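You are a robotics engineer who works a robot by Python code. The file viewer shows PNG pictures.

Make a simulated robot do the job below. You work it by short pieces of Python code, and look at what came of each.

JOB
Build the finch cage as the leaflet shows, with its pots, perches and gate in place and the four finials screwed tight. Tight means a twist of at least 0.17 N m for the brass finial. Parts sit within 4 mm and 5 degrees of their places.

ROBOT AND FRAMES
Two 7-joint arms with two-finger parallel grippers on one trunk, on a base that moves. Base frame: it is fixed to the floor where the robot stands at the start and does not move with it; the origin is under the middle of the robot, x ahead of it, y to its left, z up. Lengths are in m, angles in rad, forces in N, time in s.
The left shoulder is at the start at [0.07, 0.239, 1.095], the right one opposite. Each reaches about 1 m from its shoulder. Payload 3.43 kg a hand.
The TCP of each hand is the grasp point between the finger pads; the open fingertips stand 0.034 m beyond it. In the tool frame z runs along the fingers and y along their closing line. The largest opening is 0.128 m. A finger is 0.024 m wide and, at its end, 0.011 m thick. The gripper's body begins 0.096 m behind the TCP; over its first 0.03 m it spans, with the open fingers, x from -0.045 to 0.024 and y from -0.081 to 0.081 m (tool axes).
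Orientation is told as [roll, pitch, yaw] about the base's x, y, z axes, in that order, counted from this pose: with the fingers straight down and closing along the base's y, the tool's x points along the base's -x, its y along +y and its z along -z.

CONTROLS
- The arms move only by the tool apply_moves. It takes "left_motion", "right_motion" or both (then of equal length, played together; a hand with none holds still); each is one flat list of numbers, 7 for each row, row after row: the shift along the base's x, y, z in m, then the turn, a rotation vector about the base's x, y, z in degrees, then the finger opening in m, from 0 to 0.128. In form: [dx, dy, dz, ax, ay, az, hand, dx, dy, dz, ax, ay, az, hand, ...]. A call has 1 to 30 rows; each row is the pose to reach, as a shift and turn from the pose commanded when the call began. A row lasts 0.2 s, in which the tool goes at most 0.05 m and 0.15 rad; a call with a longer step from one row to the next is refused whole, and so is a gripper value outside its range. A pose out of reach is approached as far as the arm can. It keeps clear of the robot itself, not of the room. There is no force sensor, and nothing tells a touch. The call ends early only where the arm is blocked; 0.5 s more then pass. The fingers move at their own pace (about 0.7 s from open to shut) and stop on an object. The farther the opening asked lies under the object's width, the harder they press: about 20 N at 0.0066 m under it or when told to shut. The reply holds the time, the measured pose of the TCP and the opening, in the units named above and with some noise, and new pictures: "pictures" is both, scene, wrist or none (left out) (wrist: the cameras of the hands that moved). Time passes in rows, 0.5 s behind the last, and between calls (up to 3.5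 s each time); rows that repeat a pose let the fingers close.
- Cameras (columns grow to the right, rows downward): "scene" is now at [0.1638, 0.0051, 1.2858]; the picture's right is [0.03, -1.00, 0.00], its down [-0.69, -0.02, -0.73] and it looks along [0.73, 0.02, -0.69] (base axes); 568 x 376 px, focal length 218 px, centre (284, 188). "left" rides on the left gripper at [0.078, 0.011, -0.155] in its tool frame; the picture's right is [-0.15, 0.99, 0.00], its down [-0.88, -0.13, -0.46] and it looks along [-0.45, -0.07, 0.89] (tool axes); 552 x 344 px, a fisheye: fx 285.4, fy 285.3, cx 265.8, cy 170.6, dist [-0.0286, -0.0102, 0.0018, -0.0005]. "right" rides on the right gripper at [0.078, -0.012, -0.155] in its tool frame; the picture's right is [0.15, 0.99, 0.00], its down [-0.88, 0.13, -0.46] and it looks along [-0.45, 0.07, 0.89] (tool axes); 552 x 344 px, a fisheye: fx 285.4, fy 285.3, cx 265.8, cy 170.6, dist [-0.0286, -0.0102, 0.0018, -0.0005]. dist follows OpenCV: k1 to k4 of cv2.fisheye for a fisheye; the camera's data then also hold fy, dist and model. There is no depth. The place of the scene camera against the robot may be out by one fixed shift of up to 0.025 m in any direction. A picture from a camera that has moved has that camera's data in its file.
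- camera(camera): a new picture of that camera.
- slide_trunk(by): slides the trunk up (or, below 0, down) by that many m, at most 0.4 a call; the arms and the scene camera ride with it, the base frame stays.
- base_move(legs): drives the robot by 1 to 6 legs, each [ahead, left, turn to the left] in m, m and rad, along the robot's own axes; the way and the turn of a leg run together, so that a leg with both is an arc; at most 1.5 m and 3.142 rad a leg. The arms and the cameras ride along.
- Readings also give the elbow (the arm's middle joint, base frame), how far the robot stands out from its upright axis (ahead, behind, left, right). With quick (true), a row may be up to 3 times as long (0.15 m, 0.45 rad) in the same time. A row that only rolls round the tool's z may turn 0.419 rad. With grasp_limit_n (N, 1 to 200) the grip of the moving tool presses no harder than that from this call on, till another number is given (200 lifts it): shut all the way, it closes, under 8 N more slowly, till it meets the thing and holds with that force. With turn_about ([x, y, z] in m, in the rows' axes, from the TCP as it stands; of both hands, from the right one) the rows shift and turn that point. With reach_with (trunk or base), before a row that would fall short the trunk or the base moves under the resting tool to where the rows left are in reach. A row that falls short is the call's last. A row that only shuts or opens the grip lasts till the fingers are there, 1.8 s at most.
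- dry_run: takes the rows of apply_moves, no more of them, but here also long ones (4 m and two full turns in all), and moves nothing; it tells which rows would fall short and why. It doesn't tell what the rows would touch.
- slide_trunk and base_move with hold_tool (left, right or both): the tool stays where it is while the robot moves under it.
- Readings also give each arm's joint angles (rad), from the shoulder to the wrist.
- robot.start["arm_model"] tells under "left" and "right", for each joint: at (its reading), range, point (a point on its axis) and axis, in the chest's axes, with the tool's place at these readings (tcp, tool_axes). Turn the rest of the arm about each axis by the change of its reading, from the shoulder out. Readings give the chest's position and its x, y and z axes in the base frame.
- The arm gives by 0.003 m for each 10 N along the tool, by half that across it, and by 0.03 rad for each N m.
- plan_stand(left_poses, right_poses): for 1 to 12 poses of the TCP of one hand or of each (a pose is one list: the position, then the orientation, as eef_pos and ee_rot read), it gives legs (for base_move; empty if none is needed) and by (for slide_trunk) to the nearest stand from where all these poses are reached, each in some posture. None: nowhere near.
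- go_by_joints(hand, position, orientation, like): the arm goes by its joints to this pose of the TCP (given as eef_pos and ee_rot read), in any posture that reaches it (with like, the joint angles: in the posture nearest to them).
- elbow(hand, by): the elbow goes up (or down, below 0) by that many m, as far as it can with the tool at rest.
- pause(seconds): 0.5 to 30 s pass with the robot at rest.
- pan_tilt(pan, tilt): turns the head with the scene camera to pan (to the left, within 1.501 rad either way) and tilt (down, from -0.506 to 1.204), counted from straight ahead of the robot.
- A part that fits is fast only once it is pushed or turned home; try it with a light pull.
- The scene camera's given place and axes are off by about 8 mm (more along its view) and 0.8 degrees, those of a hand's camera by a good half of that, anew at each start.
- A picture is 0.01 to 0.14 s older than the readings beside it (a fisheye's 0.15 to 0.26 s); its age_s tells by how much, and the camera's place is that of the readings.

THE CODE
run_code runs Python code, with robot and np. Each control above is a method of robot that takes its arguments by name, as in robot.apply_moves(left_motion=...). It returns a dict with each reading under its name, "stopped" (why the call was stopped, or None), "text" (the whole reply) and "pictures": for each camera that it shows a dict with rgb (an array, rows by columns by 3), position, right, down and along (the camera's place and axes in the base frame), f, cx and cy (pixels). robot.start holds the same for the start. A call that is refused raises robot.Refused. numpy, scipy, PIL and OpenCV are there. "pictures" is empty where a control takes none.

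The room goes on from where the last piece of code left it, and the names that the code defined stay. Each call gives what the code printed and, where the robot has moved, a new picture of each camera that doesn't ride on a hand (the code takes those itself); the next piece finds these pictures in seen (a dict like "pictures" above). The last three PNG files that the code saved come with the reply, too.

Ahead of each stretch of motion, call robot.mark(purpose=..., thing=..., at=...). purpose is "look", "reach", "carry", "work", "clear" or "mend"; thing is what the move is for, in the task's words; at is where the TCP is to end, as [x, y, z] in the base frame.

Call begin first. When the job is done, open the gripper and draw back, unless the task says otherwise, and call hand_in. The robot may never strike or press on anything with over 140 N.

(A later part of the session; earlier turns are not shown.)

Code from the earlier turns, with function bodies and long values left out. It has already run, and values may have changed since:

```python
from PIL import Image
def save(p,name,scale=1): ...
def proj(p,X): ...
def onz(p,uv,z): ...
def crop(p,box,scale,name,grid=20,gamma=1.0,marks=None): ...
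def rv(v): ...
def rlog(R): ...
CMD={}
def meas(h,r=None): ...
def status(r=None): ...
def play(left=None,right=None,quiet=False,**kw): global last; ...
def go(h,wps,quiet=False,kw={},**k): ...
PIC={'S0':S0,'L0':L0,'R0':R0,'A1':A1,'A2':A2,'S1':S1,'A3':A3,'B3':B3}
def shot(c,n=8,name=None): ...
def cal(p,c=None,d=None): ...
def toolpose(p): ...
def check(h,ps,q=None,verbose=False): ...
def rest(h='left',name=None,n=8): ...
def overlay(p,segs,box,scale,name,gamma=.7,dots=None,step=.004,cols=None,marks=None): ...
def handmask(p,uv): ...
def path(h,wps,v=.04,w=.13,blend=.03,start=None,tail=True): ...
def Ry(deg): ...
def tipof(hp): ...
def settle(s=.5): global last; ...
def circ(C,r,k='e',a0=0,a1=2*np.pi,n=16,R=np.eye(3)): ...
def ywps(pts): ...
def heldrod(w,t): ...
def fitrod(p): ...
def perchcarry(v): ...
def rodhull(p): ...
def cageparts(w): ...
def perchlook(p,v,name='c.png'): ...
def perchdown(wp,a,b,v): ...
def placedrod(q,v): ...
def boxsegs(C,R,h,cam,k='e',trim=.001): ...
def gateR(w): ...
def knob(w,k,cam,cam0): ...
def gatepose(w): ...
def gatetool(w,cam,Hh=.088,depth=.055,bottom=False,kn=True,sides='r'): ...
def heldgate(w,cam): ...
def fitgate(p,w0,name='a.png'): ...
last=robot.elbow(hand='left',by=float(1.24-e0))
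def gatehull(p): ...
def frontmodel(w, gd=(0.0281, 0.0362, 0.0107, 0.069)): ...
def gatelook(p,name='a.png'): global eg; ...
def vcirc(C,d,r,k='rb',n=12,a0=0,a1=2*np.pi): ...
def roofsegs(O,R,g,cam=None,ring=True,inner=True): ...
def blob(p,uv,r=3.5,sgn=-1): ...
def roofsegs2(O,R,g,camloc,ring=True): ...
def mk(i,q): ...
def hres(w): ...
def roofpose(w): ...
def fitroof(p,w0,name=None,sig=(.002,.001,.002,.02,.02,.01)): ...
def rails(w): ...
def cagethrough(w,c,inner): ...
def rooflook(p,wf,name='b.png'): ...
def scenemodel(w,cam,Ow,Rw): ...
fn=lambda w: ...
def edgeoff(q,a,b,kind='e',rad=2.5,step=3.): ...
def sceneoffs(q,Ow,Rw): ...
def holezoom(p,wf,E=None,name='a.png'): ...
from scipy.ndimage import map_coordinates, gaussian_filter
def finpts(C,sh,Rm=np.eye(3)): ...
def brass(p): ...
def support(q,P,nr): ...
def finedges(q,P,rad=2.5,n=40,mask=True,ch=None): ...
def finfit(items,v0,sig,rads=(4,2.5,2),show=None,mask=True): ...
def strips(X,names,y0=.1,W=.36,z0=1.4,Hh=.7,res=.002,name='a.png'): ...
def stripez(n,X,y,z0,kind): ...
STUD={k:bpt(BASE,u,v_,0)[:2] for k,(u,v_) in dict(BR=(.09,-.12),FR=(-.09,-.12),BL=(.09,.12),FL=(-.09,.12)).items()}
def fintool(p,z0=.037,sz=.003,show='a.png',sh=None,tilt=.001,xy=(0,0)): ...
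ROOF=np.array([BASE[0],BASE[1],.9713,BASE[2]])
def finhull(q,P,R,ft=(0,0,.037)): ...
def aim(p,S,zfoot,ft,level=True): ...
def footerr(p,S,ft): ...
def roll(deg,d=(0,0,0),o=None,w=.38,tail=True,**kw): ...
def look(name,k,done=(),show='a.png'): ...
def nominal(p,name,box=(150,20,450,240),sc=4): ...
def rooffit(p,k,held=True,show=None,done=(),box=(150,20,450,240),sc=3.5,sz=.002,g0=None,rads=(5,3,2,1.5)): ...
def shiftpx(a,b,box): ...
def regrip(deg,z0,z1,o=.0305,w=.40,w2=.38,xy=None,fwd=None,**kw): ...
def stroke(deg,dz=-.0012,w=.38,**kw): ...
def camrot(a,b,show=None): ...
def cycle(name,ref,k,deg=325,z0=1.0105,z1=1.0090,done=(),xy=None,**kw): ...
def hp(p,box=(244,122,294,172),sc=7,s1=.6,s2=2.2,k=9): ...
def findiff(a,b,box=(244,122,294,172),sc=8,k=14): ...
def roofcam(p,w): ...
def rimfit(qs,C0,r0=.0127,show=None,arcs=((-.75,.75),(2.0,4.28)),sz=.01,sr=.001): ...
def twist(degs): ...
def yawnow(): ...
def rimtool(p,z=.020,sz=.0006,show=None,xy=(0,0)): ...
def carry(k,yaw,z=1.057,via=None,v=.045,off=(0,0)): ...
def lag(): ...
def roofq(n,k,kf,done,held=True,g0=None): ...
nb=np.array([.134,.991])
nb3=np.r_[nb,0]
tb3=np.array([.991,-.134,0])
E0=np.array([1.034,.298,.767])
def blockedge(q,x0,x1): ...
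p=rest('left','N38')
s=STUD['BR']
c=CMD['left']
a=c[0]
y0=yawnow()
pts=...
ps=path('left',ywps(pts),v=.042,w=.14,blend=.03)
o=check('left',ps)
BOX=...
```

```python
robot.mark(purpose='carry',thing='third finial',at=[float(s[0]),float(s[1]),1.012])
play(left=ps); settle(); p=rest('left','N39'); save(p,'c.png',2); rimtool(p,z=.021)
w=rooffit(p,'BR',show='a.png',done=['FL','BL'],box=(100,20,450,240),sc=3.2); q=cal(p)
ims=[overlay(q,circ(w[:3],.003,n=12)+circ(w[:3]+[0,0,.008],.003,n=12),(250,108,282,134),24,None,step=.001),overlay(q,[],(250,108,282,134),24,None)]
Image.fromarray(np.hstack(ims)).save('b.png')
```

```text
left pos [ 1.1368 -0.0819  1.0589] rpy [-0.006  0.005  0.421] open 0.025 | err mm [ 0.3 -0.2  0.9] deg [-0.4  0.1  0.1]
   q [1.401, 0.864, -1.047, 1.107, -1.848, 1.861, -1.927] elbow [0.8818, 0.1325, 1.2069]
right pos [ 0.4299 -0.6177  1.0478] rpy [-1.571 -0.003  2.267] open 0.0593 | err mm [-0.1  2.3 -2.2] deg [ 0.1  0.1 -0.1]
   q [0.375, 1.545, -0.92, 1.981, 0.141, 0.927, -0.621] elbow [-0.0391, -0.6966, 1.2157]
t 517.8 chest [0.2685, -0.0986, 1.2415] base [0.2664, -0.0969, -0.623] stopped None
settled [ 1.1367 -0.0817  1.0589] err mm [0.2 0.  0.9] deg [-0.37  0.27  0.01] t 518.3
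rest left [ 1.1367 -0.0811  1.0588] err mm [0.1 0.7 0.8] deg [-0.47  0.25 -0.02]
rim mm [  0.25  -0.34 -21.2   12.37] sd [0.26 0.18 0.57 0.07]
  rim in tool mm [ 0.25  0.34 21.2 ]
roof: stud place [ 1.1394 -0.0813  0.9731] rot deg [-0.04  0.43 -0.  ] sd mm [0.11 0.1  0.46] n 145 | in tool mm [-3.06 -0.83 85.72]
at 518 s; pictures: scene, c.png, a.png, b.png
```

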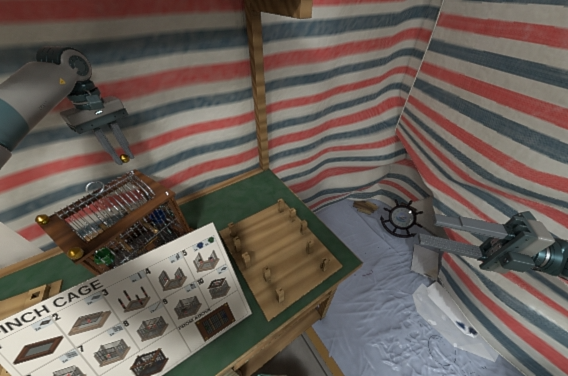

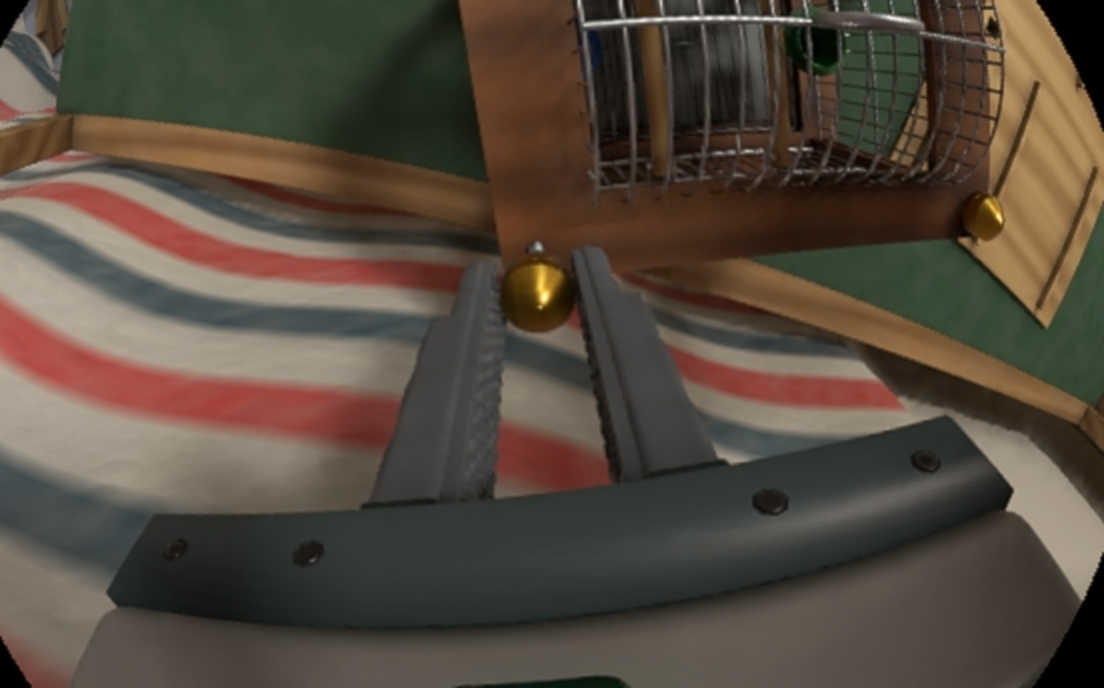

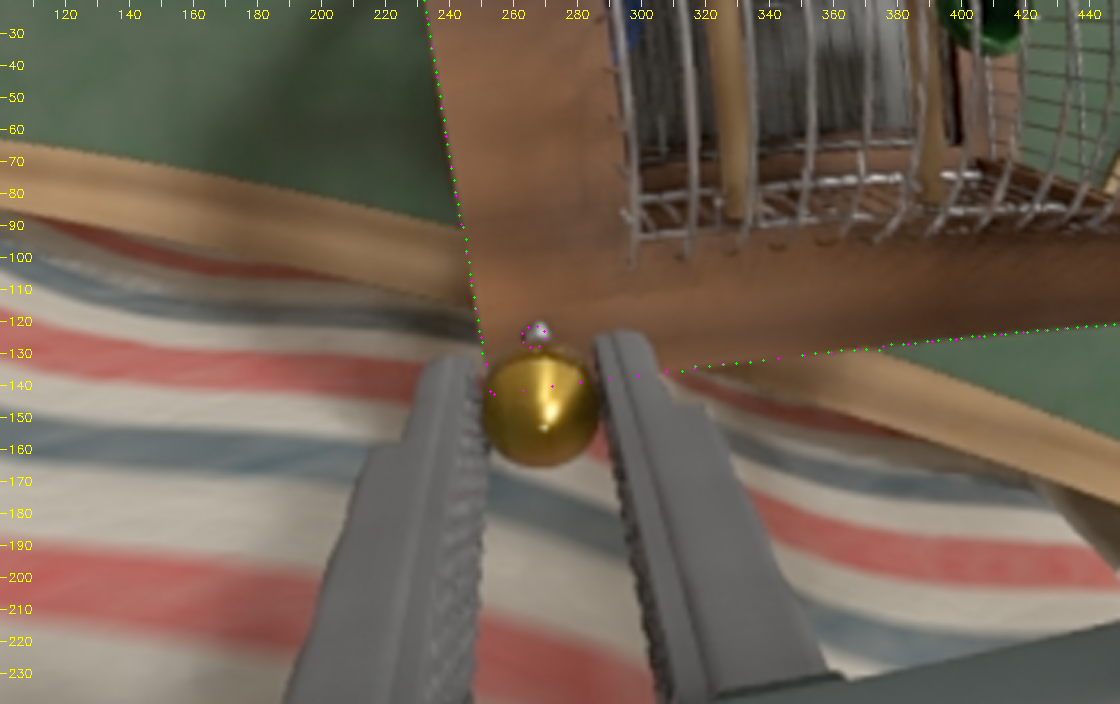

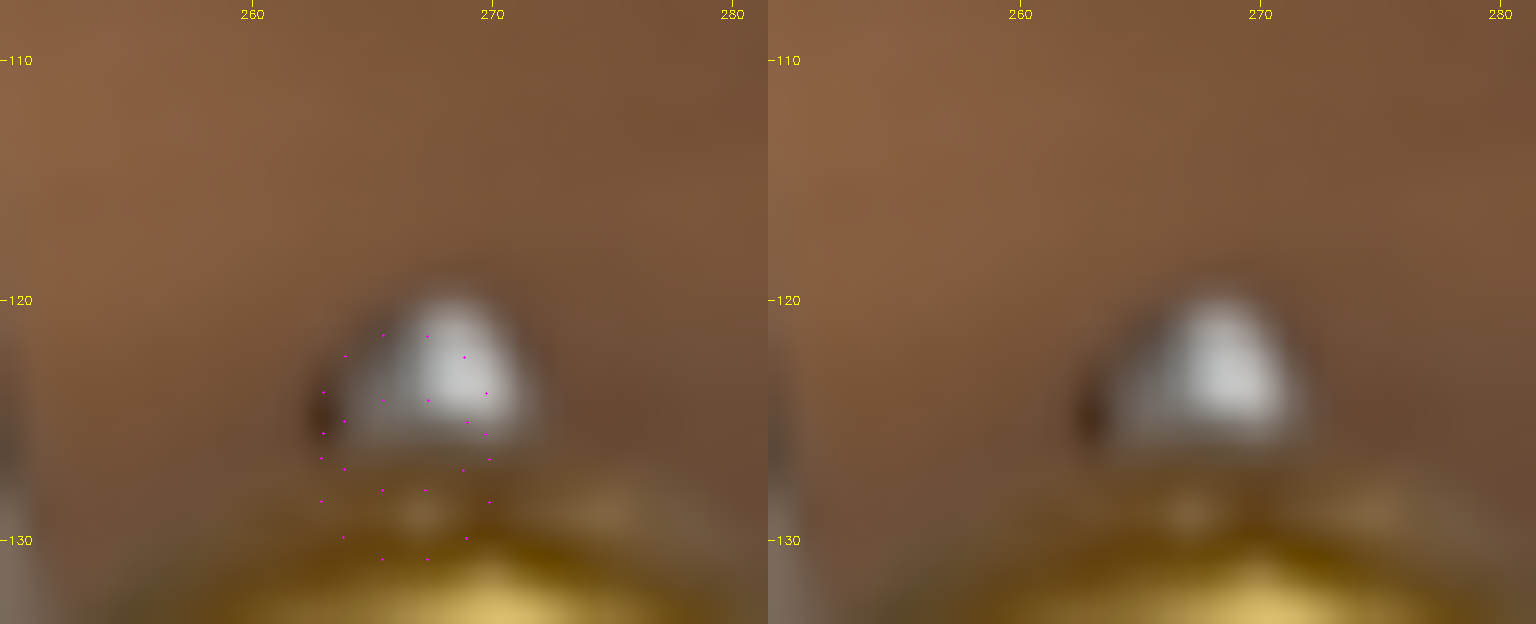

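```python
ps_=shot('scene',8,'SA4'); crop(ps_,(50,40,170,180),7,'b.png',gamma=.6)
def edgez(n,X,y,z0,sgn,ch,span=.03):
    p_=PIC[n]; q_=cal(p_); zs=np.arange(z0-span,z0+span,.0005); uv=proj(q_,np.stack([zs*0+X,zs*0+y,zs],1)); H_,W_=q_['rgb'].shape[:2]
    ok=(uv[:,0]>1)&(uv[:,0]<W_-2)&(uv[:,1]>1)&(uv[:,1]<H_-2)
    if p_['cam']!='scene': ok&=handmask(q_,uv)
    g=gaussian_filter(np.log(map_coordinates(p_['f32'][...,ch],[uv[:,1],uv[:,0]],order=1)+3),5); d=np.gradient(g)*sgn; 
    i=np.argmax(np.where(gaussian_filter(ok*1.,5)>.95,d,-1))
    return zs[i] if (ok[i] and d[i]>.008 and 8<i<len(zs)-9) else np.nan
ca=cal(PIC['N39'])['position']; cb=cal(PIC['S2'])['position']
for z0,sgn,ch in ((.985,-1,1),(1.022,1,1),(1.083,-1,0),(1.12,1,0),(1.167,-1,1)):
    out=[]
    for y in np.arange(-.22,.03,.03):
        X=1.225
        for it in range(4):
            zb=edgez('S2',X,y,z0+.003,sgn,ch,.02); za=edgez('N39',X,y,z0+.003,sgn,ch,.028)
            if np.isnan(za+zb): X=np.nan; break
            ta=(ca[2]-za)/(X-ca[0]); tb=(cb[2]-zb)/(X-cb[0]); X+=(za-zb)/(ta-tb)
        out.append(X)
    print(z0,np.round(out,3))
print('y    ',np.round(np.arange(-.22,.03,.03),3))
strips(1.22,['S2','SA3','SA4','N39','Z3','R9','X3','N4'],y0=.12,W=.36,z0=1.3,Hh=.45,res=.002)
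```

```text
0.985 [1.237 1.232 1.226   nan   nan 1.221 1.223   nan   nan]
1.022 [1.238 1.232 1.225   nan   nan 1.221   nan   nan   nan]
1.083 [1.239   nan   nan   nan   nan   nan   nan   nan   nan]
1.12 [1.236   nan   nan   nan   nan   nan   nan   nan   nan]
1.167 [nan nan nan nan nan nan nan nan nan]
y     [-0.22 -0.19 -0.16 -0.13 -0.1  -0.07 -0.04 -0.01  0.02]
at 518 s; pictures: b.png, a.png
```

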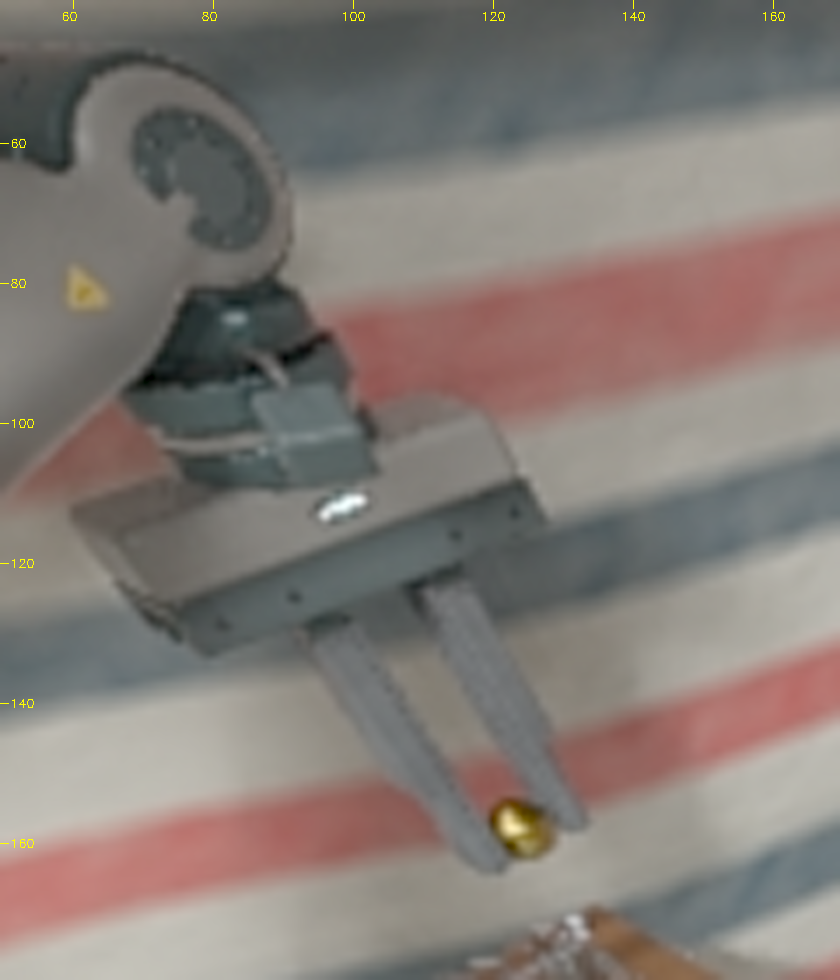

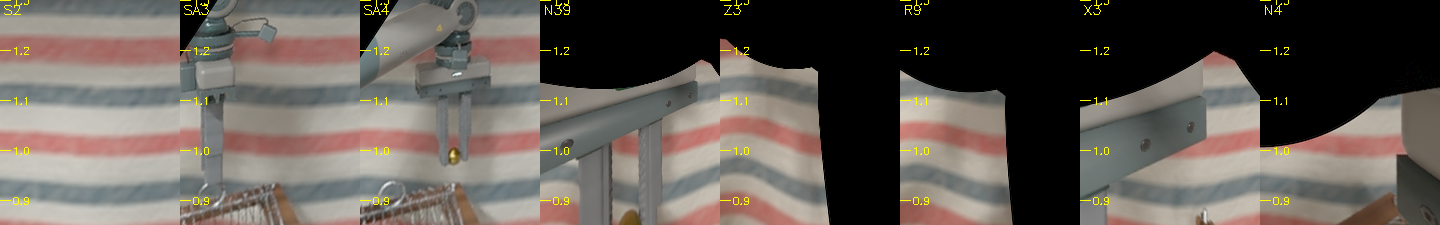

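```python
w=rooffit(p,'BR',done=['FL','BL'],sz=.0005); P,R=toolpose(p); q=cal(p)
Sreal=onz(q,np.array([267.4,123.6]),w[2]); dS=(Sreal-w[:3])*[1,1,0]; print(Sreal,dS*1e3)
FT=np.array([.0002,.0001,.0373])
T,Rc=aim(p,w[:3]+dS,.9717+.0122,FT); Rc=rv([0,0,np.radians(15)])@Rc; print(T-CMD['left'][0])
go('left',[(T,Rc,None)],v=.014,quiet=True); settle(); p=rest('left','N40')
w=rooffit(p,'BR',show='a.png',done=['FL','BL'],box=(100,20,450,240),sc=3.2,g0=w[:3],sz=.001); e=footerr(p,w[:3]+dS,FT); print(last['left_joint angles'],yawnow())
```

```text
roof: stud place [ 1.1395 -0.0813  0.9722] rot deg [0.23 0.4  0.01] sd mm [0.1  0.1  0.35] n 145 | in tool mm [-3.15 -0.91 86.57]
[ 1.1384 -0.0806  0.9722] [-1.1095  0.7225  0.    ]
[ 0.002   0.0004 -0.0376]
settled [ 1.14   -0.0798  1.0214] err mm [1.5 1.5 1. ] deg [-0.3  0.3 -0.1] t 520.2
rest left [ 1.1388 -0.0817  1.02  ] err mm [ 0.3 -0.3 -0.4] deg [-0.3   0.33 -0.21]
roof: stud place [ 1.1392 -0.0835  0.9727] rot deg [-0.07  0.39 -0.01] sd mm [0.08 0.09 0.36] n 146 | in tool mm [ 0.84 -1.97 47.34]
foot - stud foot mm [ 0.35  1.25 10.05] tilt deg [0.22 0.22]
[1.339, 0.86, -1.044, 1.103, -1.871, 1.81, -1.676] 38.99879949330016
at 520 s; pictures: scene, a.png
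```

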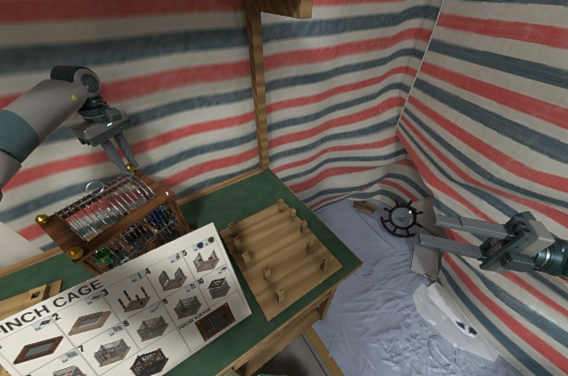

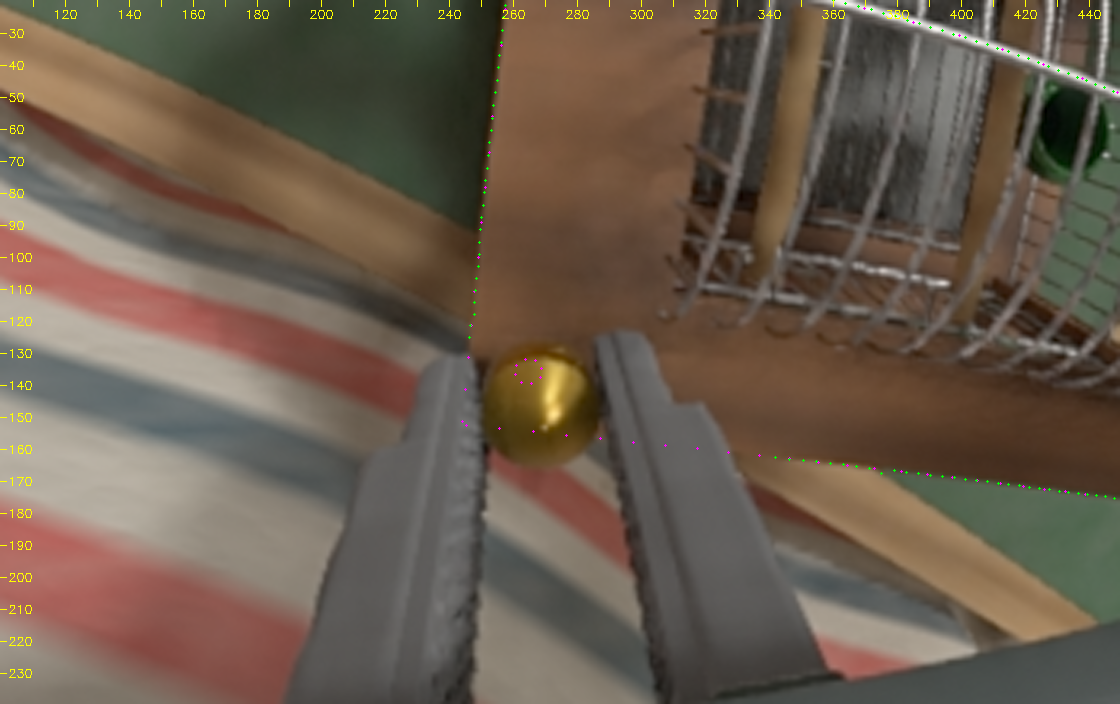

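```python
c=CMD['left']; a=c[0]+[-.0003,-.0012,0]
play(left=[[a+[0,0,-.0008],c[1],0],[a+[0,0,-.004],c[1],0],[a+[0,0,-.0075],c[1],0],[a+[0,0,-.009],c[1],0]],quiet=True); settle(); p=rest('left','N41')
w=rooffit(p,'BR',show='a.png',done=['FL','BL'],box=(100,20,450,240),sc=3.2,g0=w[:3],sz=.001); e=footerr(p,w[:3]+dS,FT); rimtool(p,z=.021); print(last['left_joint angles'],CMD['left'][0])
```

```text
settled [ 1.1398 -0.0812  1.0127] err mm [1.6 1.3 1.3] deg [-0.3  0.3 -0.1] t 521.6
rest left [ 1.1389 -0.0821  1.0133] err mm [0.7 0.4 1.9] deg [-0.24  0.23 -0.26]
roof: stud place [ 1.1392 -0.0825  0.9726] rot deg [-0.01  0.34  0.  ] sd mm [0.09 0.1  0.36] n 149 | in tool mm [ 0.11 -0.66 40.63]
foot - stud foot mm [ 0.57 -0.2   3.34] tilt deg [0.28 0.12]
rim mm [  0.33  -0.12 -21.17  12.38] sd [0.25 0.2  0.57 0.07]
  rim in tool mm [ 0.33  0.12 21.17]
[1.33, 0.859, -1.047, 1.1, -1.873, 1.798, -1.676] [ 1.1382 -0.0825  1.0114]
at 522 s; pictures: scene, a.png
```

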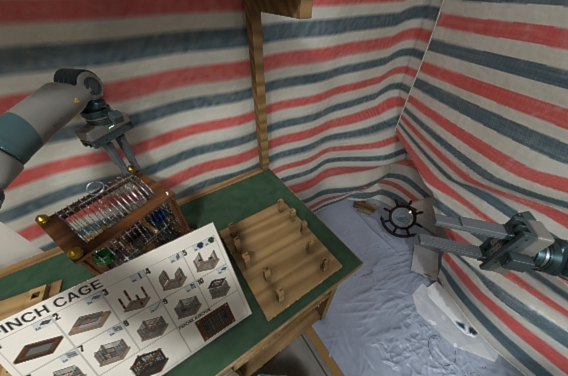

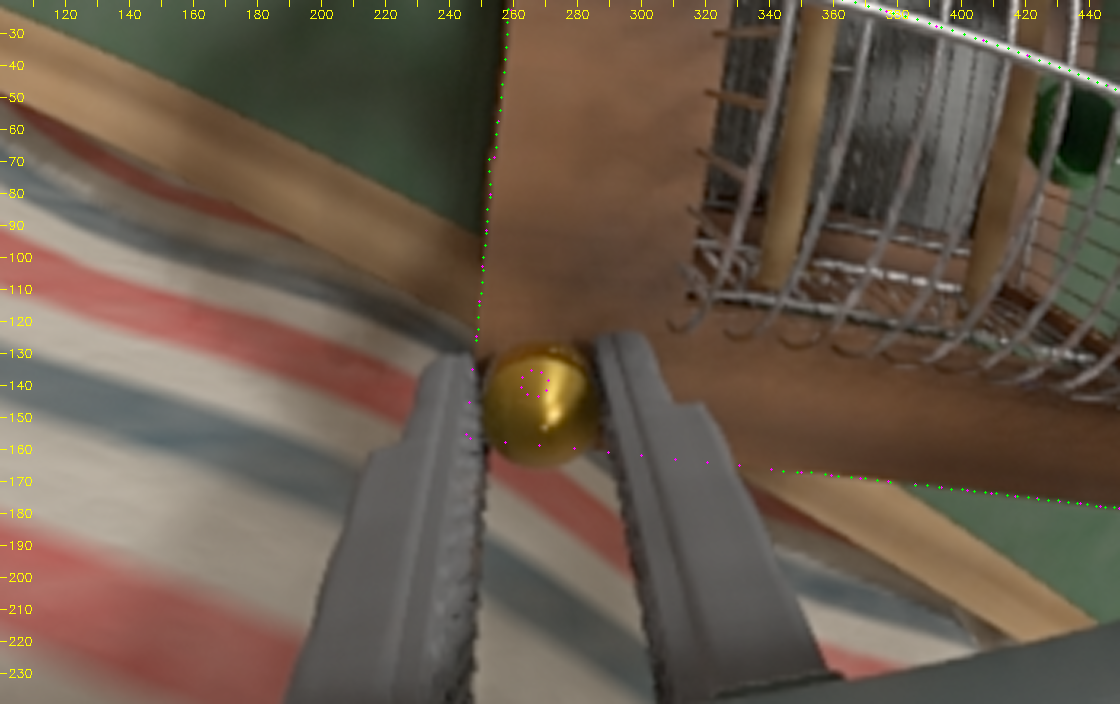

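```python
robot.mark(purpose='work',thing='third finial',at=[float(s[0]),float(s[1]),1.009])
XY=CMD['left'][0][:2].copy(); R39=CMD['left'][1].copy(); TOT=0
def arc(a0,a1,z0,z1,o):
    n=int(np.ceil(abs(a1-a0)/23.8))
    return [[np.r_[XY,z0+(z1-z0)*(i+1)/n],R39@rv([0,0,np.radians(a0+(a1-a0)*(i+1)/n)]),o] for i in range(n)]
def short(z0,z1,first=False,deg=70,**kw):
    global TOT
    c=CMD['left']
    if not first:
        a=np.degrees(rlog(R39.T@c[1])[2])
        play(left=[[c[0],c[1],.0305]]+arc(a,0,c[0][2],z0,.0305),quiet=True)
        if last['stopped']: return False
    c=CMD['left']; play(left=([] if first else [[c[0],c[1],0]])+arc(0,deg,c[0][2],z1,0),quiet=True,**kw); TOT+=deg
    P,R=meas('left'); print(TOT,'err mm',np.round((P-CMD['left'][0])*1e3,1),'lag',round(lag(),2),'open',last['left_opening'],'q7',last['left_joint angles'][6],'t',last['time'])
    return not last['stopped']
ok=short(1.0114,1.0110,first=True); settle(); p=rest('left','N42'); w=rooffit(p,'BR',show='a.png',done=['FL','BL'],box=(100,20,450,240),sc=3.2,g0=w[:3],sz=.001); footerr(p,w[:3]+dS,FT); save(p,'b.png',2)
```

```text
70 err mm [-0.2  0.4  2. ] lag -0.11 open 0.0246 q7 -2.88 t 522.8
settled [ 1.138  -0.0819  1.013 ] err mm [-0.2  0.6  2. ] deg [-0.14  0.29 -0.28] t 523.3
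rest left [ 1.1394 -0.0801  1.0123] err mm [1.2 2.4 1.3] deg [-0.02  0.21 -0.26]
roof: stud place [ 1.1411 -0.08    0.9718] rot deg [ 0.13 -0.12 -0.07] sd mm [0.05 0.16 0.21] n 118 | in tool mm [-1.66  0.72 40.45]
foot - stud foot mm [-0.8  -0.32  3.15] tilt deg [0.5  0.09]
at 523 s; pictures: scene, a.png, b.png
```

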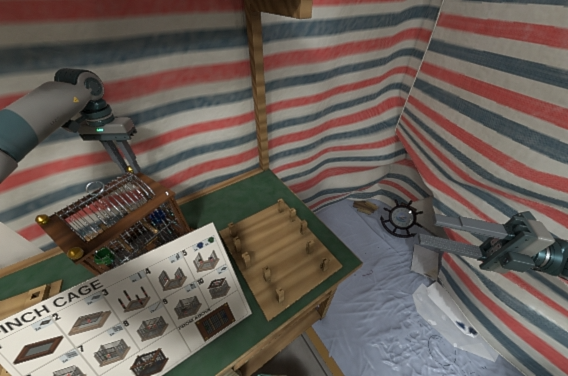

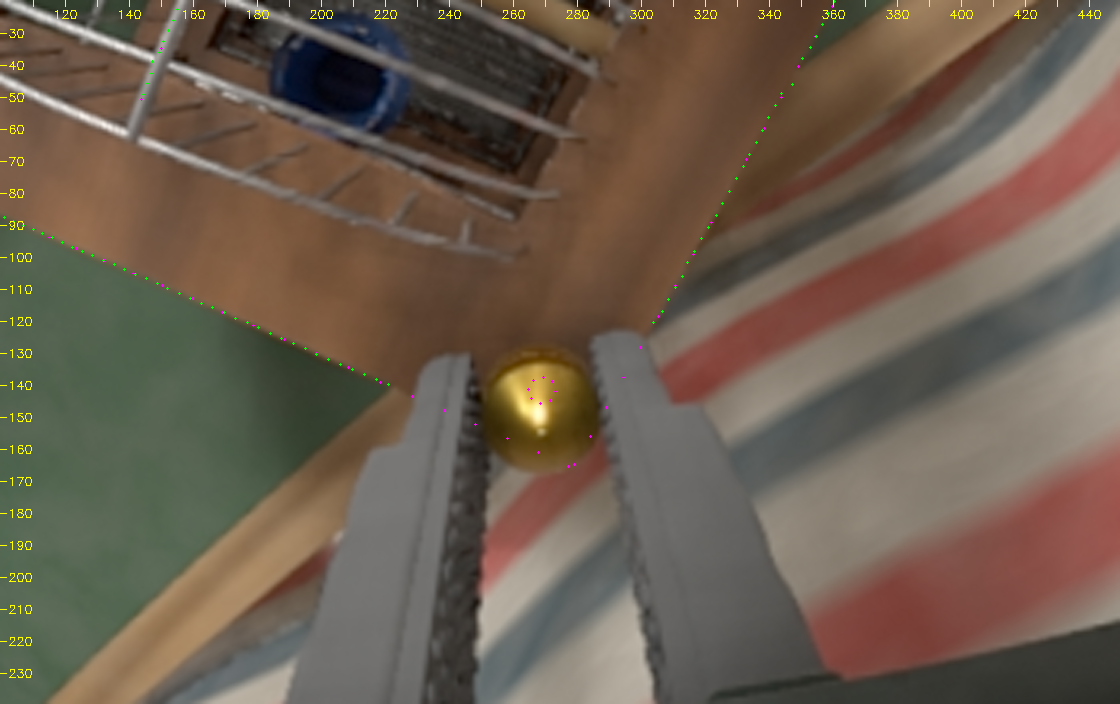

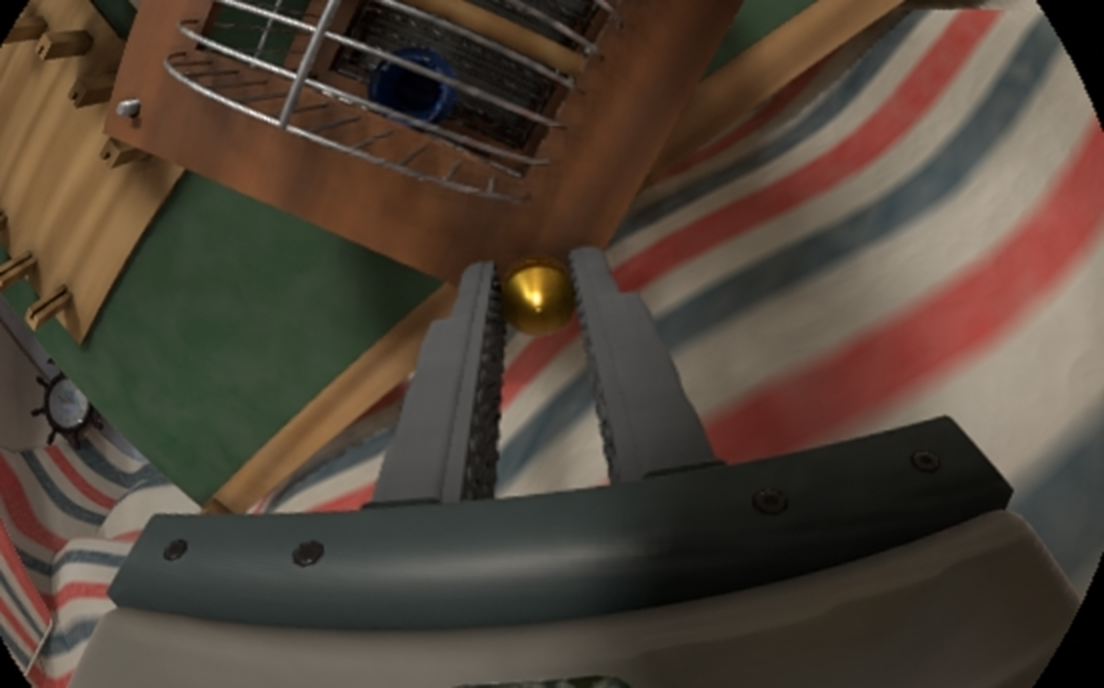

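```python
for i in range(4):
    if not short(1.0118,1.0105): break
settle(); p=rest('left','N43'); w=rooffit(p,'BR',show='a.png',done=['FL','BL'],box=(100,20,450,240),sc=3.2,g0=w[:3],sz=.001); footerr(p,w[:3]+dS,FT); rimtool(p,z=.021)
```

```text
140 err mm [-0.5  0.8  2.2] lag -0.17 open 0.0253 q7 -2.876 t 526.9
210 err mm [0.7 0.7 2.4] lag -0.11 open 0.0249 q7 -2.885 t 530.6
280 err mm [-0.4  1.5  2.3] lag -0.17 open 0.0248 q7 -2.883 t 534.3
350 err mm [-0.3 -0.5  1.6] lag -0.23 open 0.0252 q7 -2.885 t 537.6
settled [ 1.1379 -0.0831  1.0121] err mm [-0.3 -0.6  1.6] deg [ 0.06  0.3  -0.4 ] t 538.1
rest left [ 1.1385 -0.0814  1.0129] err mm [0.3 1.1 2.4] deg [ 0.03  0.29 -0.29]
roof: stud place [ 1.14   -0.0811  0.9726] rot deg [ 0.21 -0.   -0.05] sd mm [0.05 0.16 0.21] n 118 | in tool mm [-1.38  0.78 40.24]
foot - stud foot mm [-0.59 -0.51  2.94] tilt deg [0.55 0.17]
rim mm [ -0.73  -0.77 -21.08  12.42] sd [0.26 0.19 0.57 0.07]
  rim in tool mm [-0.73  0.77 21.08]
at 538 s; pictures: scene, a.png
```

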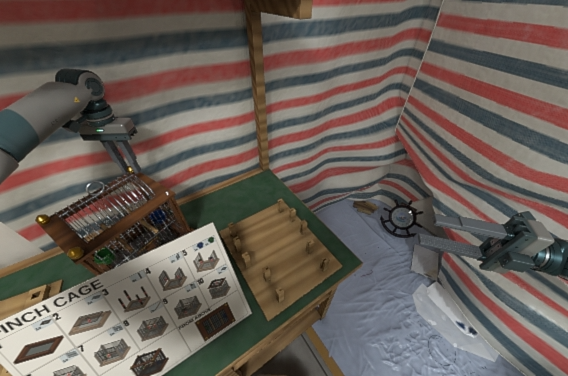

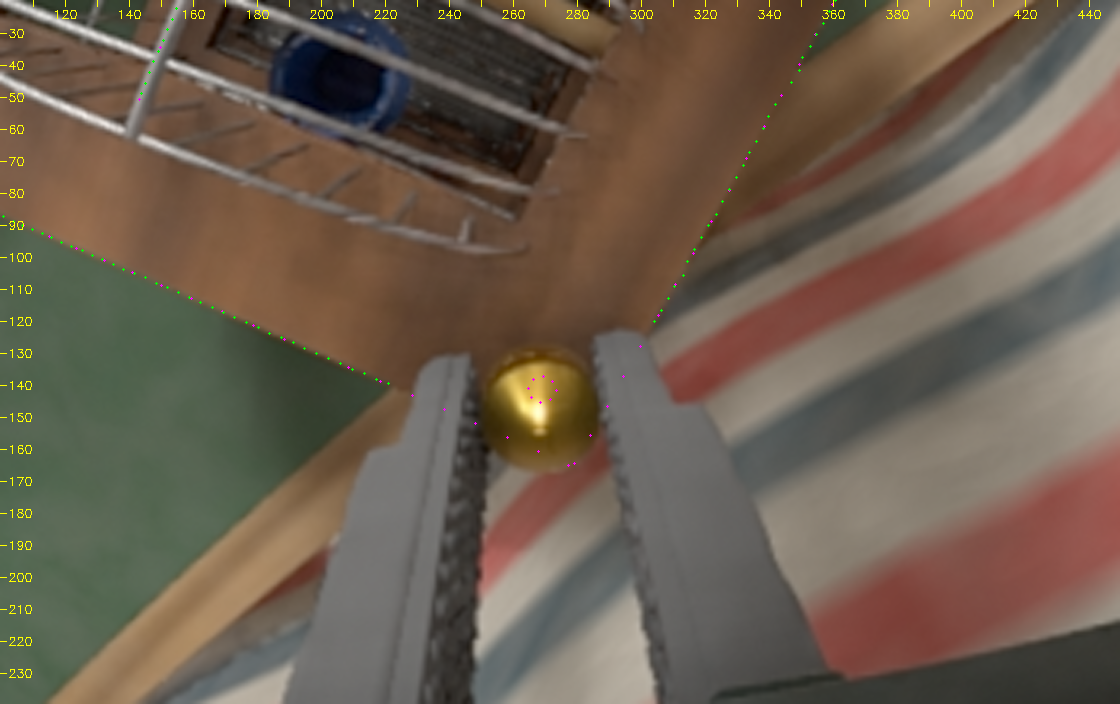

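```python
def relrim(n,k,done):
    """rim height over the roof if the finial is taken to stand on the stud's place (changes are what count)"""
    p_=PIC[n]; P,R=toolpose(p_); w=rooffit(p_,k,done=done,g0=np.r_[(P+R@[-.001,.0005,.039])[:2],ROOF[2]+.0005],sz=.001); q_=roofcam(p_,w)
    r=rimfit([q_],np.array([0,0,.019]),r0=.01243,sz=1e-5,sr=.0001); d=q_['position']-r[:3]; u=d[:2]/np.linalg.norm(d[:2]); t=np.linalg.norm(d[:2])/d[2]
    h=.019-((r[:2]-dS[:2])@u)/t; print(n,'rim height mm',round(h*1e3,2)); return h
for i in range(8):
    if not short(1.0106,1.0100): break
settle(); p=rest('left','N44')
for n in ('N42','N43','N44'): relrim(n,'BR',['FL','BL'])
crop(p,(200,80,340,200),6,'a.png',gamma=.6)
```

```text
420 err mm [-1.1 -0.5  0.8] lag 0.17 open 0.0246 q7 -2.875 t 541.2
490 err mm [ 1.3  1.2 -0.5] lag 0.18 open 0.0252 q7 -2.878 t 544.5
560 err mm [0.5 0.3 0.4] lag 0.0 open 0.0242 q7 -2.883 t 547.6
630 err mm [-0.3  1.6  0.1] lag 0.23 open 0.0254 q7 -2.882 t 551.3
700 err mm [0.7 0.4 1.8] lag -0.05 open 0.0245 q7 -2.883 t 555.4
770 err mm [-0.3  1.3  0.9] lag 0.12 open 0.0253 q7 -2.88 t 558.9
840 err mm [0.9 0.7 0.6] lag 0.0 open 0.0246 q7 -2.883 t 562.4
910 err mm [0.8 0.9 1.1] lag 0.18 open 0.0251 q7 -2.88 t 565.7
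settled [ 1.139  -0.0817  1.0111] err mm [0.8 0.8 1.1] deg [0.07 0.43 0.18] t 566.2
rest left [ 1.1388 -0.0816  1.0112] err mm [0.6 0.9 1.2] deg [0.1  0.31 0.28]
roof: stud place [ 1.1411 -0.08    0.9718] rot deg [ 0.16 -0.1  -0.08] sd mm [0.05 0.16 0.21] n 119 | in tool mm [-1.67  0.72 40.48]
rim mm [-0.57  0.14 19.   12.38] sd [0.16 0.15 0.01 0.07]
N42 rim height mm 20.89
roof: stud place [ 1.14   -0.0811  0.9726] rot deg [ 0.22  0.   -0.05] sd mm [0.05 0.16 0.21] n 118 | in tool mm [-1.38  0.78 40.24]
rim mm [-0.51  0.16 19.   12.39] sd [0.15 0.15 0.01 0.07]
N43 rim height mm 20.97
roof: stud place [ 1.1405 -0.0814  0.9721] rot deg [ 0.21 -0.13  0.07] sd mm [0.04 0.15 0.21] n 117 | in tool mm [-1.68  0.7  39.01]
rim mm [-0.94  0.69 19.   12.35] sd [0.15 0.16 0.01 0.07]
N44 rim height mm 19.37
at 566 s; pictures: scene, a.png
```

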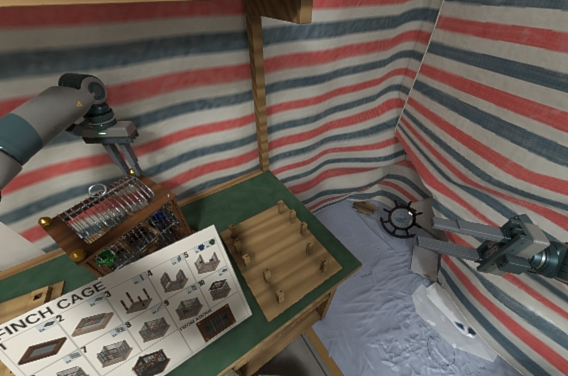

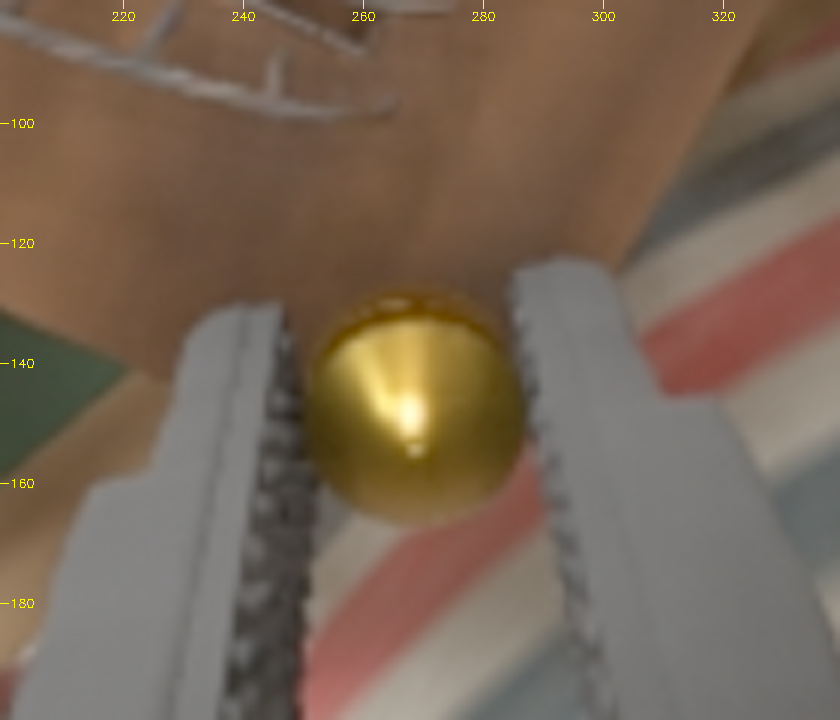

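```python
status()
for i in range(7):
    if not short(1.0102,1.0098): break
settle(); p=rest('left','N45'); relrim('N45','BR',['FL','BL']); status()
```

```text
left pos [ 1.139  -0.0817  1.0111] rpy [ 0.006  0.01  -0.538] open 0.0251 | err mm [0.8 0.8 1.1] deg [0.1 0.4 0.2]
   q [1.351, 0.867, -1.129, 1.098, -1.829, 1.752, -2.88] elbow [0.8834, 0.1358, 1.2009]
right pos [ 0.4301 -0.6174  1.048 ] rpy [-1.569 -0.003  2.267] open 0.0593 | err mm [ 0.1  2.6 -2. ] deg [ 0.1  0.2 -0.1]
   q [0.367, 1.529, -0.927, 1.969, 0.134, 0.93, -0.634] elbow [-0.0406, -0.6963, 1.2178]
t 566.2 chest [0.2707, -0.0984, 1.2503] base [0.2664, -0.0969, -0.623] stopped None
980 err mm [0.5 1.  0.6] lag 0.0 open 0.0248 q7 -2.883 t 569.5
1050 err mm [-0.1  0.6 -0.6] lag 0.06 open 0.0254 q7 -2.889 t 573.0
1120 err mm [0.8 0.9 1.2] lag 0.0 open 0.0248 q7 -2.887 t 576.1
1190 err mm [0.7 0.2 1.5] lag 0.06 open 0.0251 q7 -2.885 t 579.6
1260 err mm [ 0.5 -0.1  1.4] lag 0.23 open 0.0247 q7 -2.88 t 583.1
1330 err mm [-0.   0.5  0.8] lag -0.11 open 0.0253 q7 -2.885 t 586.5
1400 err mm [0.5 1.6 1.2] lag 0.17 open 0.0246 q7 -2.878 t 590.0
settled [ 1.1388 -0.081   1.011 ] err mm [0.6 1.5 1.2] deg [0.01 0.33 0.18] t 590.5
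rest left [ 1.138  -0.081   1.0111] err mm [-0.2  1.5  1.3] deg [0.09 0.44 0.17]
roof: stud place [ 1.1399 -0.0814  0.9727] rot deg [ 0.19 -0.06  0.09] sd mm [0.05 0.16 0.21] n 118 | in tool mm [-2.15  0.46 38.42]
rim mm [-1.28  1.29 19.   12.36] sd [0.18 0.23 0.01 0.08]
N45 rim height mm 17.84
left pos [ 1.1388 -0.081   1.011 ] rpy [ 0.006  0.008 -0.538] open 0.0246 | err mm [0.6 1.5 1.2] deg [0.  0.3 0.2]
   q [1.377, 0.873, -1.168, 1.098, -1.803, 1.744, -2.878] elbow [0.8801, 0.1338, 1.2019]
right pos [ 0.4299 -0.6175  1.0479] rpy [-1.571 -0.003  2.267] open 0.0593 | err mm [-0.1  2.5 -2.1] deg [ 0.1  0.1 -0.1]
   q [0.372, 1.538, -0.923, 1.976, 0.14, 0.929, -0.625] elbow [-0.0371, -0.6987, 1.2169]
t 590.5 chest [0.2685, -0.0994, 1.2463] base [0.2664, -0.0969, -0.623] stopped None
at 590 s; pictures: scene
```

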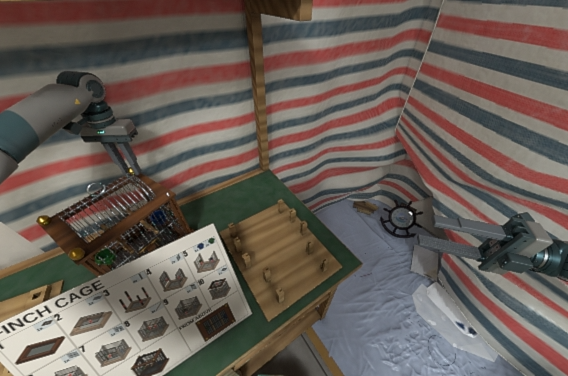

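```python
def firm(steps=(20,15,15,20)):
    global TOT
    c=CMD['left']; a=np.degrees(rlog(R39.T@c[1])[2])
    play(left=[[c[0],c[1],.0305]]+arc(a,0,c[0][2],1.0098,.0305),quiet=True)
    c=CMD['left']; play(left=[[c[0],c[1],0]],quiet=True,grasp_limit_n=19); O=[last['left_opening']]; L=[lag()]; a=0
    for d in steps:
        play(left=arc(a,a+d,1.0098,1.0098,0),quiet=True); a+=d; TOT+=d; O.append(last['left_opening']); L.append(lag())
    print(TOT,'open',O,'lag',np.round(L,2),'t',last['time']); return np.ptp(O[1:])>.0005
slip=firm()
```

```text
1470 open [0.025, 0.025, 0.025, 0.025, 0.025] lag [-0.1  -0.03  0.24 -0.12  0.17] t 596.2
at 596 s; pictures: scene
```

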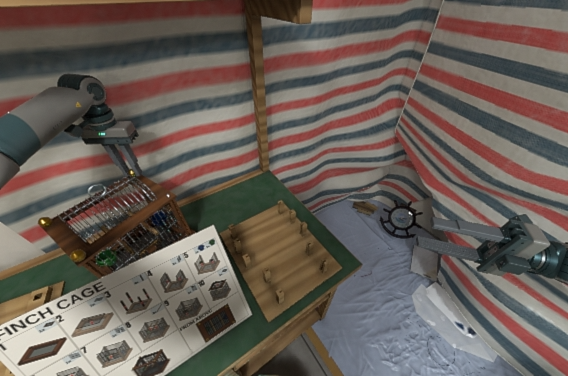

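```python
slip=firm((23,47))
if not slip and abs(last['left_opening']-.0247)<1: print('first',slip)
```

```text
1540 open [0.0247, 0.0242, 0.0253] lag [0.19 0.39 0.06] t 600.4
at 600 s; pictures: scene
```

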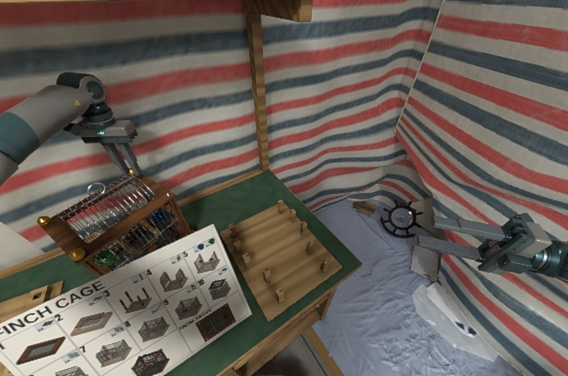

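```python
f=np.array([.9606,.3216]); c=CMD['left']; a=c[0]; y0=yawnow(); print(y0)
robot.mark(purpose='clear',thing='third finial',at=[float(a[0]),float(a[1]),1.045])
play(left=[[a,c[1],.0305]],quiet=True); p=rest('left','N46'); relrim('N46','BR',['FL','BL'])
for n in ('N36','N37'):
    q=cal(PIC[n]); w=rimfit([q],np.r_[f,.7645],r0=.0124,sz=.0005,sr=.0002); eb=blockedge(q,-.004,-.14); print(n,'finial from edge',(w[:3]-E0)@nb3-eb[0])
up=[[a+[0,0,.012],c[1],.0305],[a+[0,0,.03],c[1],.0305]]; g=f+nb*.0015-[.0005,.0008]
ps=up+path('left',ywps([(up[-1][0],y0),(a+[-.006,.012,.044],y0+4,.032),((1.105,.02,1.056),y0+30,.036),((1.04,.18,1.055),48,.038),((.975,.29,.97),76,.038),((g[0],g[1]-.002,.89),82.3,.038),((g[0],g[1],.819),82.3,.038)]),v=.042,w=.14,blend=.03,start=up[-1])
o=check('left',ps); print(np.round([np.r_[p_[0],(BOX@p_[1].T+p_[0])[:,0].max(),x[0]] for p_,x in zip(ps,o)],3))
```

```text
-30.999260582313894
rest left [ 1.1372 -0.0816  1.0111] err mm [-1.   0.9  1.3] deg [ 0.18  0.35 -0.08]
roof: stud place [ 1.1398 -0.0813  0.9727] rot deg [ 0.23 -0.09  0.12] sd mm [0.05 0.15 0.21] n 116 | in tool mm [-2.48  1.23 38.37]
rim mm [-1.59  1.31 19.   12.33] sd [0.18 0.18 0.01 0.08]
N46 rim height mm 17.22
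rim mm [960.15 322.7  764.51  12.43] sd [0.2  0.25 0.5  0.1 ]
n [55] med [0.1]
N36 finial from edge 0.014002549775953922
rim mm [959.16 321.22 764.51  12.43] sd [0.2  0.26 0.49 0.09]
n [57] med [0.09]
N37 finial from edge 0.013827828228813873
check left: rows 22 shelf gap elbow 0.128 fore 0.080 leaflet gap 0.144 elbow z 1.207..1.285 miss 0.0000 joint margin [1.55 0.78 0.98 0.83 1.05 0.18 0.13] end q [ 0.93  1.69 -1.58  1.56 -1.48  0.92 -1.24] elbow [0.701 0.413 1.259]
[[ 1.138 -0.083  1.022  1.2    1.386  0.867 -1.156  1.099 -1.811  1.762 -2.875]
 [ 1.138 -0.083  1.04   1.2    1.414  0.865 -1.154  1.096 -1.808  1.791 -2.876]
 [ 1.132 -0.069  1.05   1.19   1.414  0.903 -1.138  1.142 -1.792  1.809 -2.792]
 [ 1.123 -0.041  1.055  1.178  1.397  0.969 -1.119  1.213 -1.775  1.822 -2.647]
 [ 1.115 -0.014  1.055  1.167  1.375  1.033 -1.103  1.274 -1.757  1.825 -2.51 ]
 [ 1.106  0.014  1.056  1.155  1.353  1.097 -1.088  1.329 -1.739  1.825 -2.378]
 [ 1.097  0.041  1.056  1.146  1.33   1.16  -1.075  1.381 -1.719  1.82  -2.246]
 [ 1.086  0.067  1.056  1.139  1.306  1.224 -1.065  1.431 -1.697  1.811 -2.116]
 [ 1.075  0.093  1.056  1.13   1.283  1.287 -1.057  1.474 -1.674  1.798 -1.992]
 [ 1.065  0.119  1.055  1.125  1.261  1.35  -1.053  1.51  -1.651  1.781 -1.872]
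 [ 1.054  0.145  1.055  1.122  1.24   1.413 -1.053  1.541 -1.627  1.76  -1.757]
 [ 1.043  0.172  1.053  1.118  1.218  1.478 -1.059  1.569 -1.602  1.731 -1.647]
 [ 1.028  0.2    1.039  1.107  1.175  1.556 -1.088  1.606 -1.572  1.659 -1.543]
 [ 1.01   0.23   1.016  1.093  1.125  1.64  -1.143  1.644 -1.541  1.553 -1.448]
 [ 0.993  0.26   0.993  1.077  1.085  1.714 -1.211  1.671 -1.515  1.444 -1.36 ]
 [ 0.977  0.287  0.967  1.062  1.052  1.767 -1.289  1.682 -1.496  1.334 -1.273]
 [ 0.968  0.305  0.931  1.052  1.02   1.781 -1.376  1.67  -1.489  1.218 -1.253]
 [ 0.962  0.317  0.892  1.046  0.988  1.768 -1.459  1.643 -1.484  1.104 -1.226]
 [ 0.96   0.321  0.851  1.044  0.956  1.728 -1.532  1.602 -1.481  1.    -1.233]
 [ 0.96   0.322  0.828  1.044  0.937  1.699 -1.568  1.573 -1.478  0.946 -1.238]
 [ 0.96   0.322  0.82   1.044  0.93   1.687 -1.581  1.562 -1.476  0.927 -1.24 ]
 [ 0.96   0.322  0.819  1.044  0.929  1.686 -1.582  1.561 -1.475  0.925 -1.24 ]]
at 601 s; pictures: scene
```

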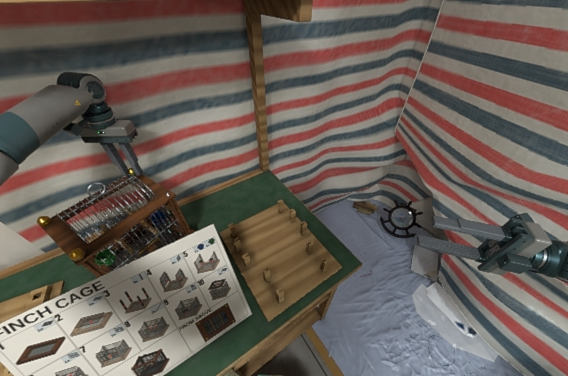

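```python
robot.mark(purpose='reach',thing='fourth finial',at=[float(f[0]),float(f[1]),.785])
play(left=ps); settle(); p=rest('left','N47'); q=cal(p); save(p,'b.png',2)
w=rimfit([q],np.r_[f,.7645],r0=.0124,sz=.0005,sr=.0002,show='a.png'); eb=blockedge(q,-.01,-.16); P,R=toolpose(p)
print('finial from edge',(w[:3]-E0)@nb3-eb[0],'finger axis from edge',(P+R@[0,0,.05]-E0)@nb3-eb[0],'along',(P+R@[0,0,.05]-w[:3])@tb3)
```

```text
left pos [0.9593 0.3224 0.8195] rpy [-0.006  0.007  1.442] open 0.0375 | err mm [-1.   0.1  0.5] deg [-0.4 -0.3  0.3]
   q [0.92, 1.682, -1.59, 1.548, -1.461, 0.899, -1.253] elbow [0.7018, 0.4139, 1.2587]
right pos [ 0.4319 -0.6176  1.0486] rpy [-1.569 -0.003  2.267] open 0.0593 | err mm [ 1.9  2.4 -1.4] deg [ 0.1  0.2 -0.1]
   q [0.368, 1.525, -0.927, 1.963, 0.131, 0.93, -0.627] elbow [-0.0354, -0.6991, 1.2139]
t 606.6 chest [0.2685, -0.097, 1.2524] base [0.2664, -0.0969, -0.623] stopped None
settled [0.9594 0.3221 0.8195] err mm [-0.9 -0.2  0.5] deg [-0.56 -0.27  0.32] t 607.1
rest left [0.9606 0.323  0.8191] err mm [0.3 0.7 0.1] deg [-0.52 -0.32  0.23]
rim mm [960.12 321.76 764.48  12.34] sd [0.21 0.24 0.5  0.12]
n [64] med [0.09]
finial from edge 0.013983895596453513 finger axis from edge 0.014899463675082545 along 0.0006324173571901496
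at 607 s; pictures: scene, b.png, a.png
```

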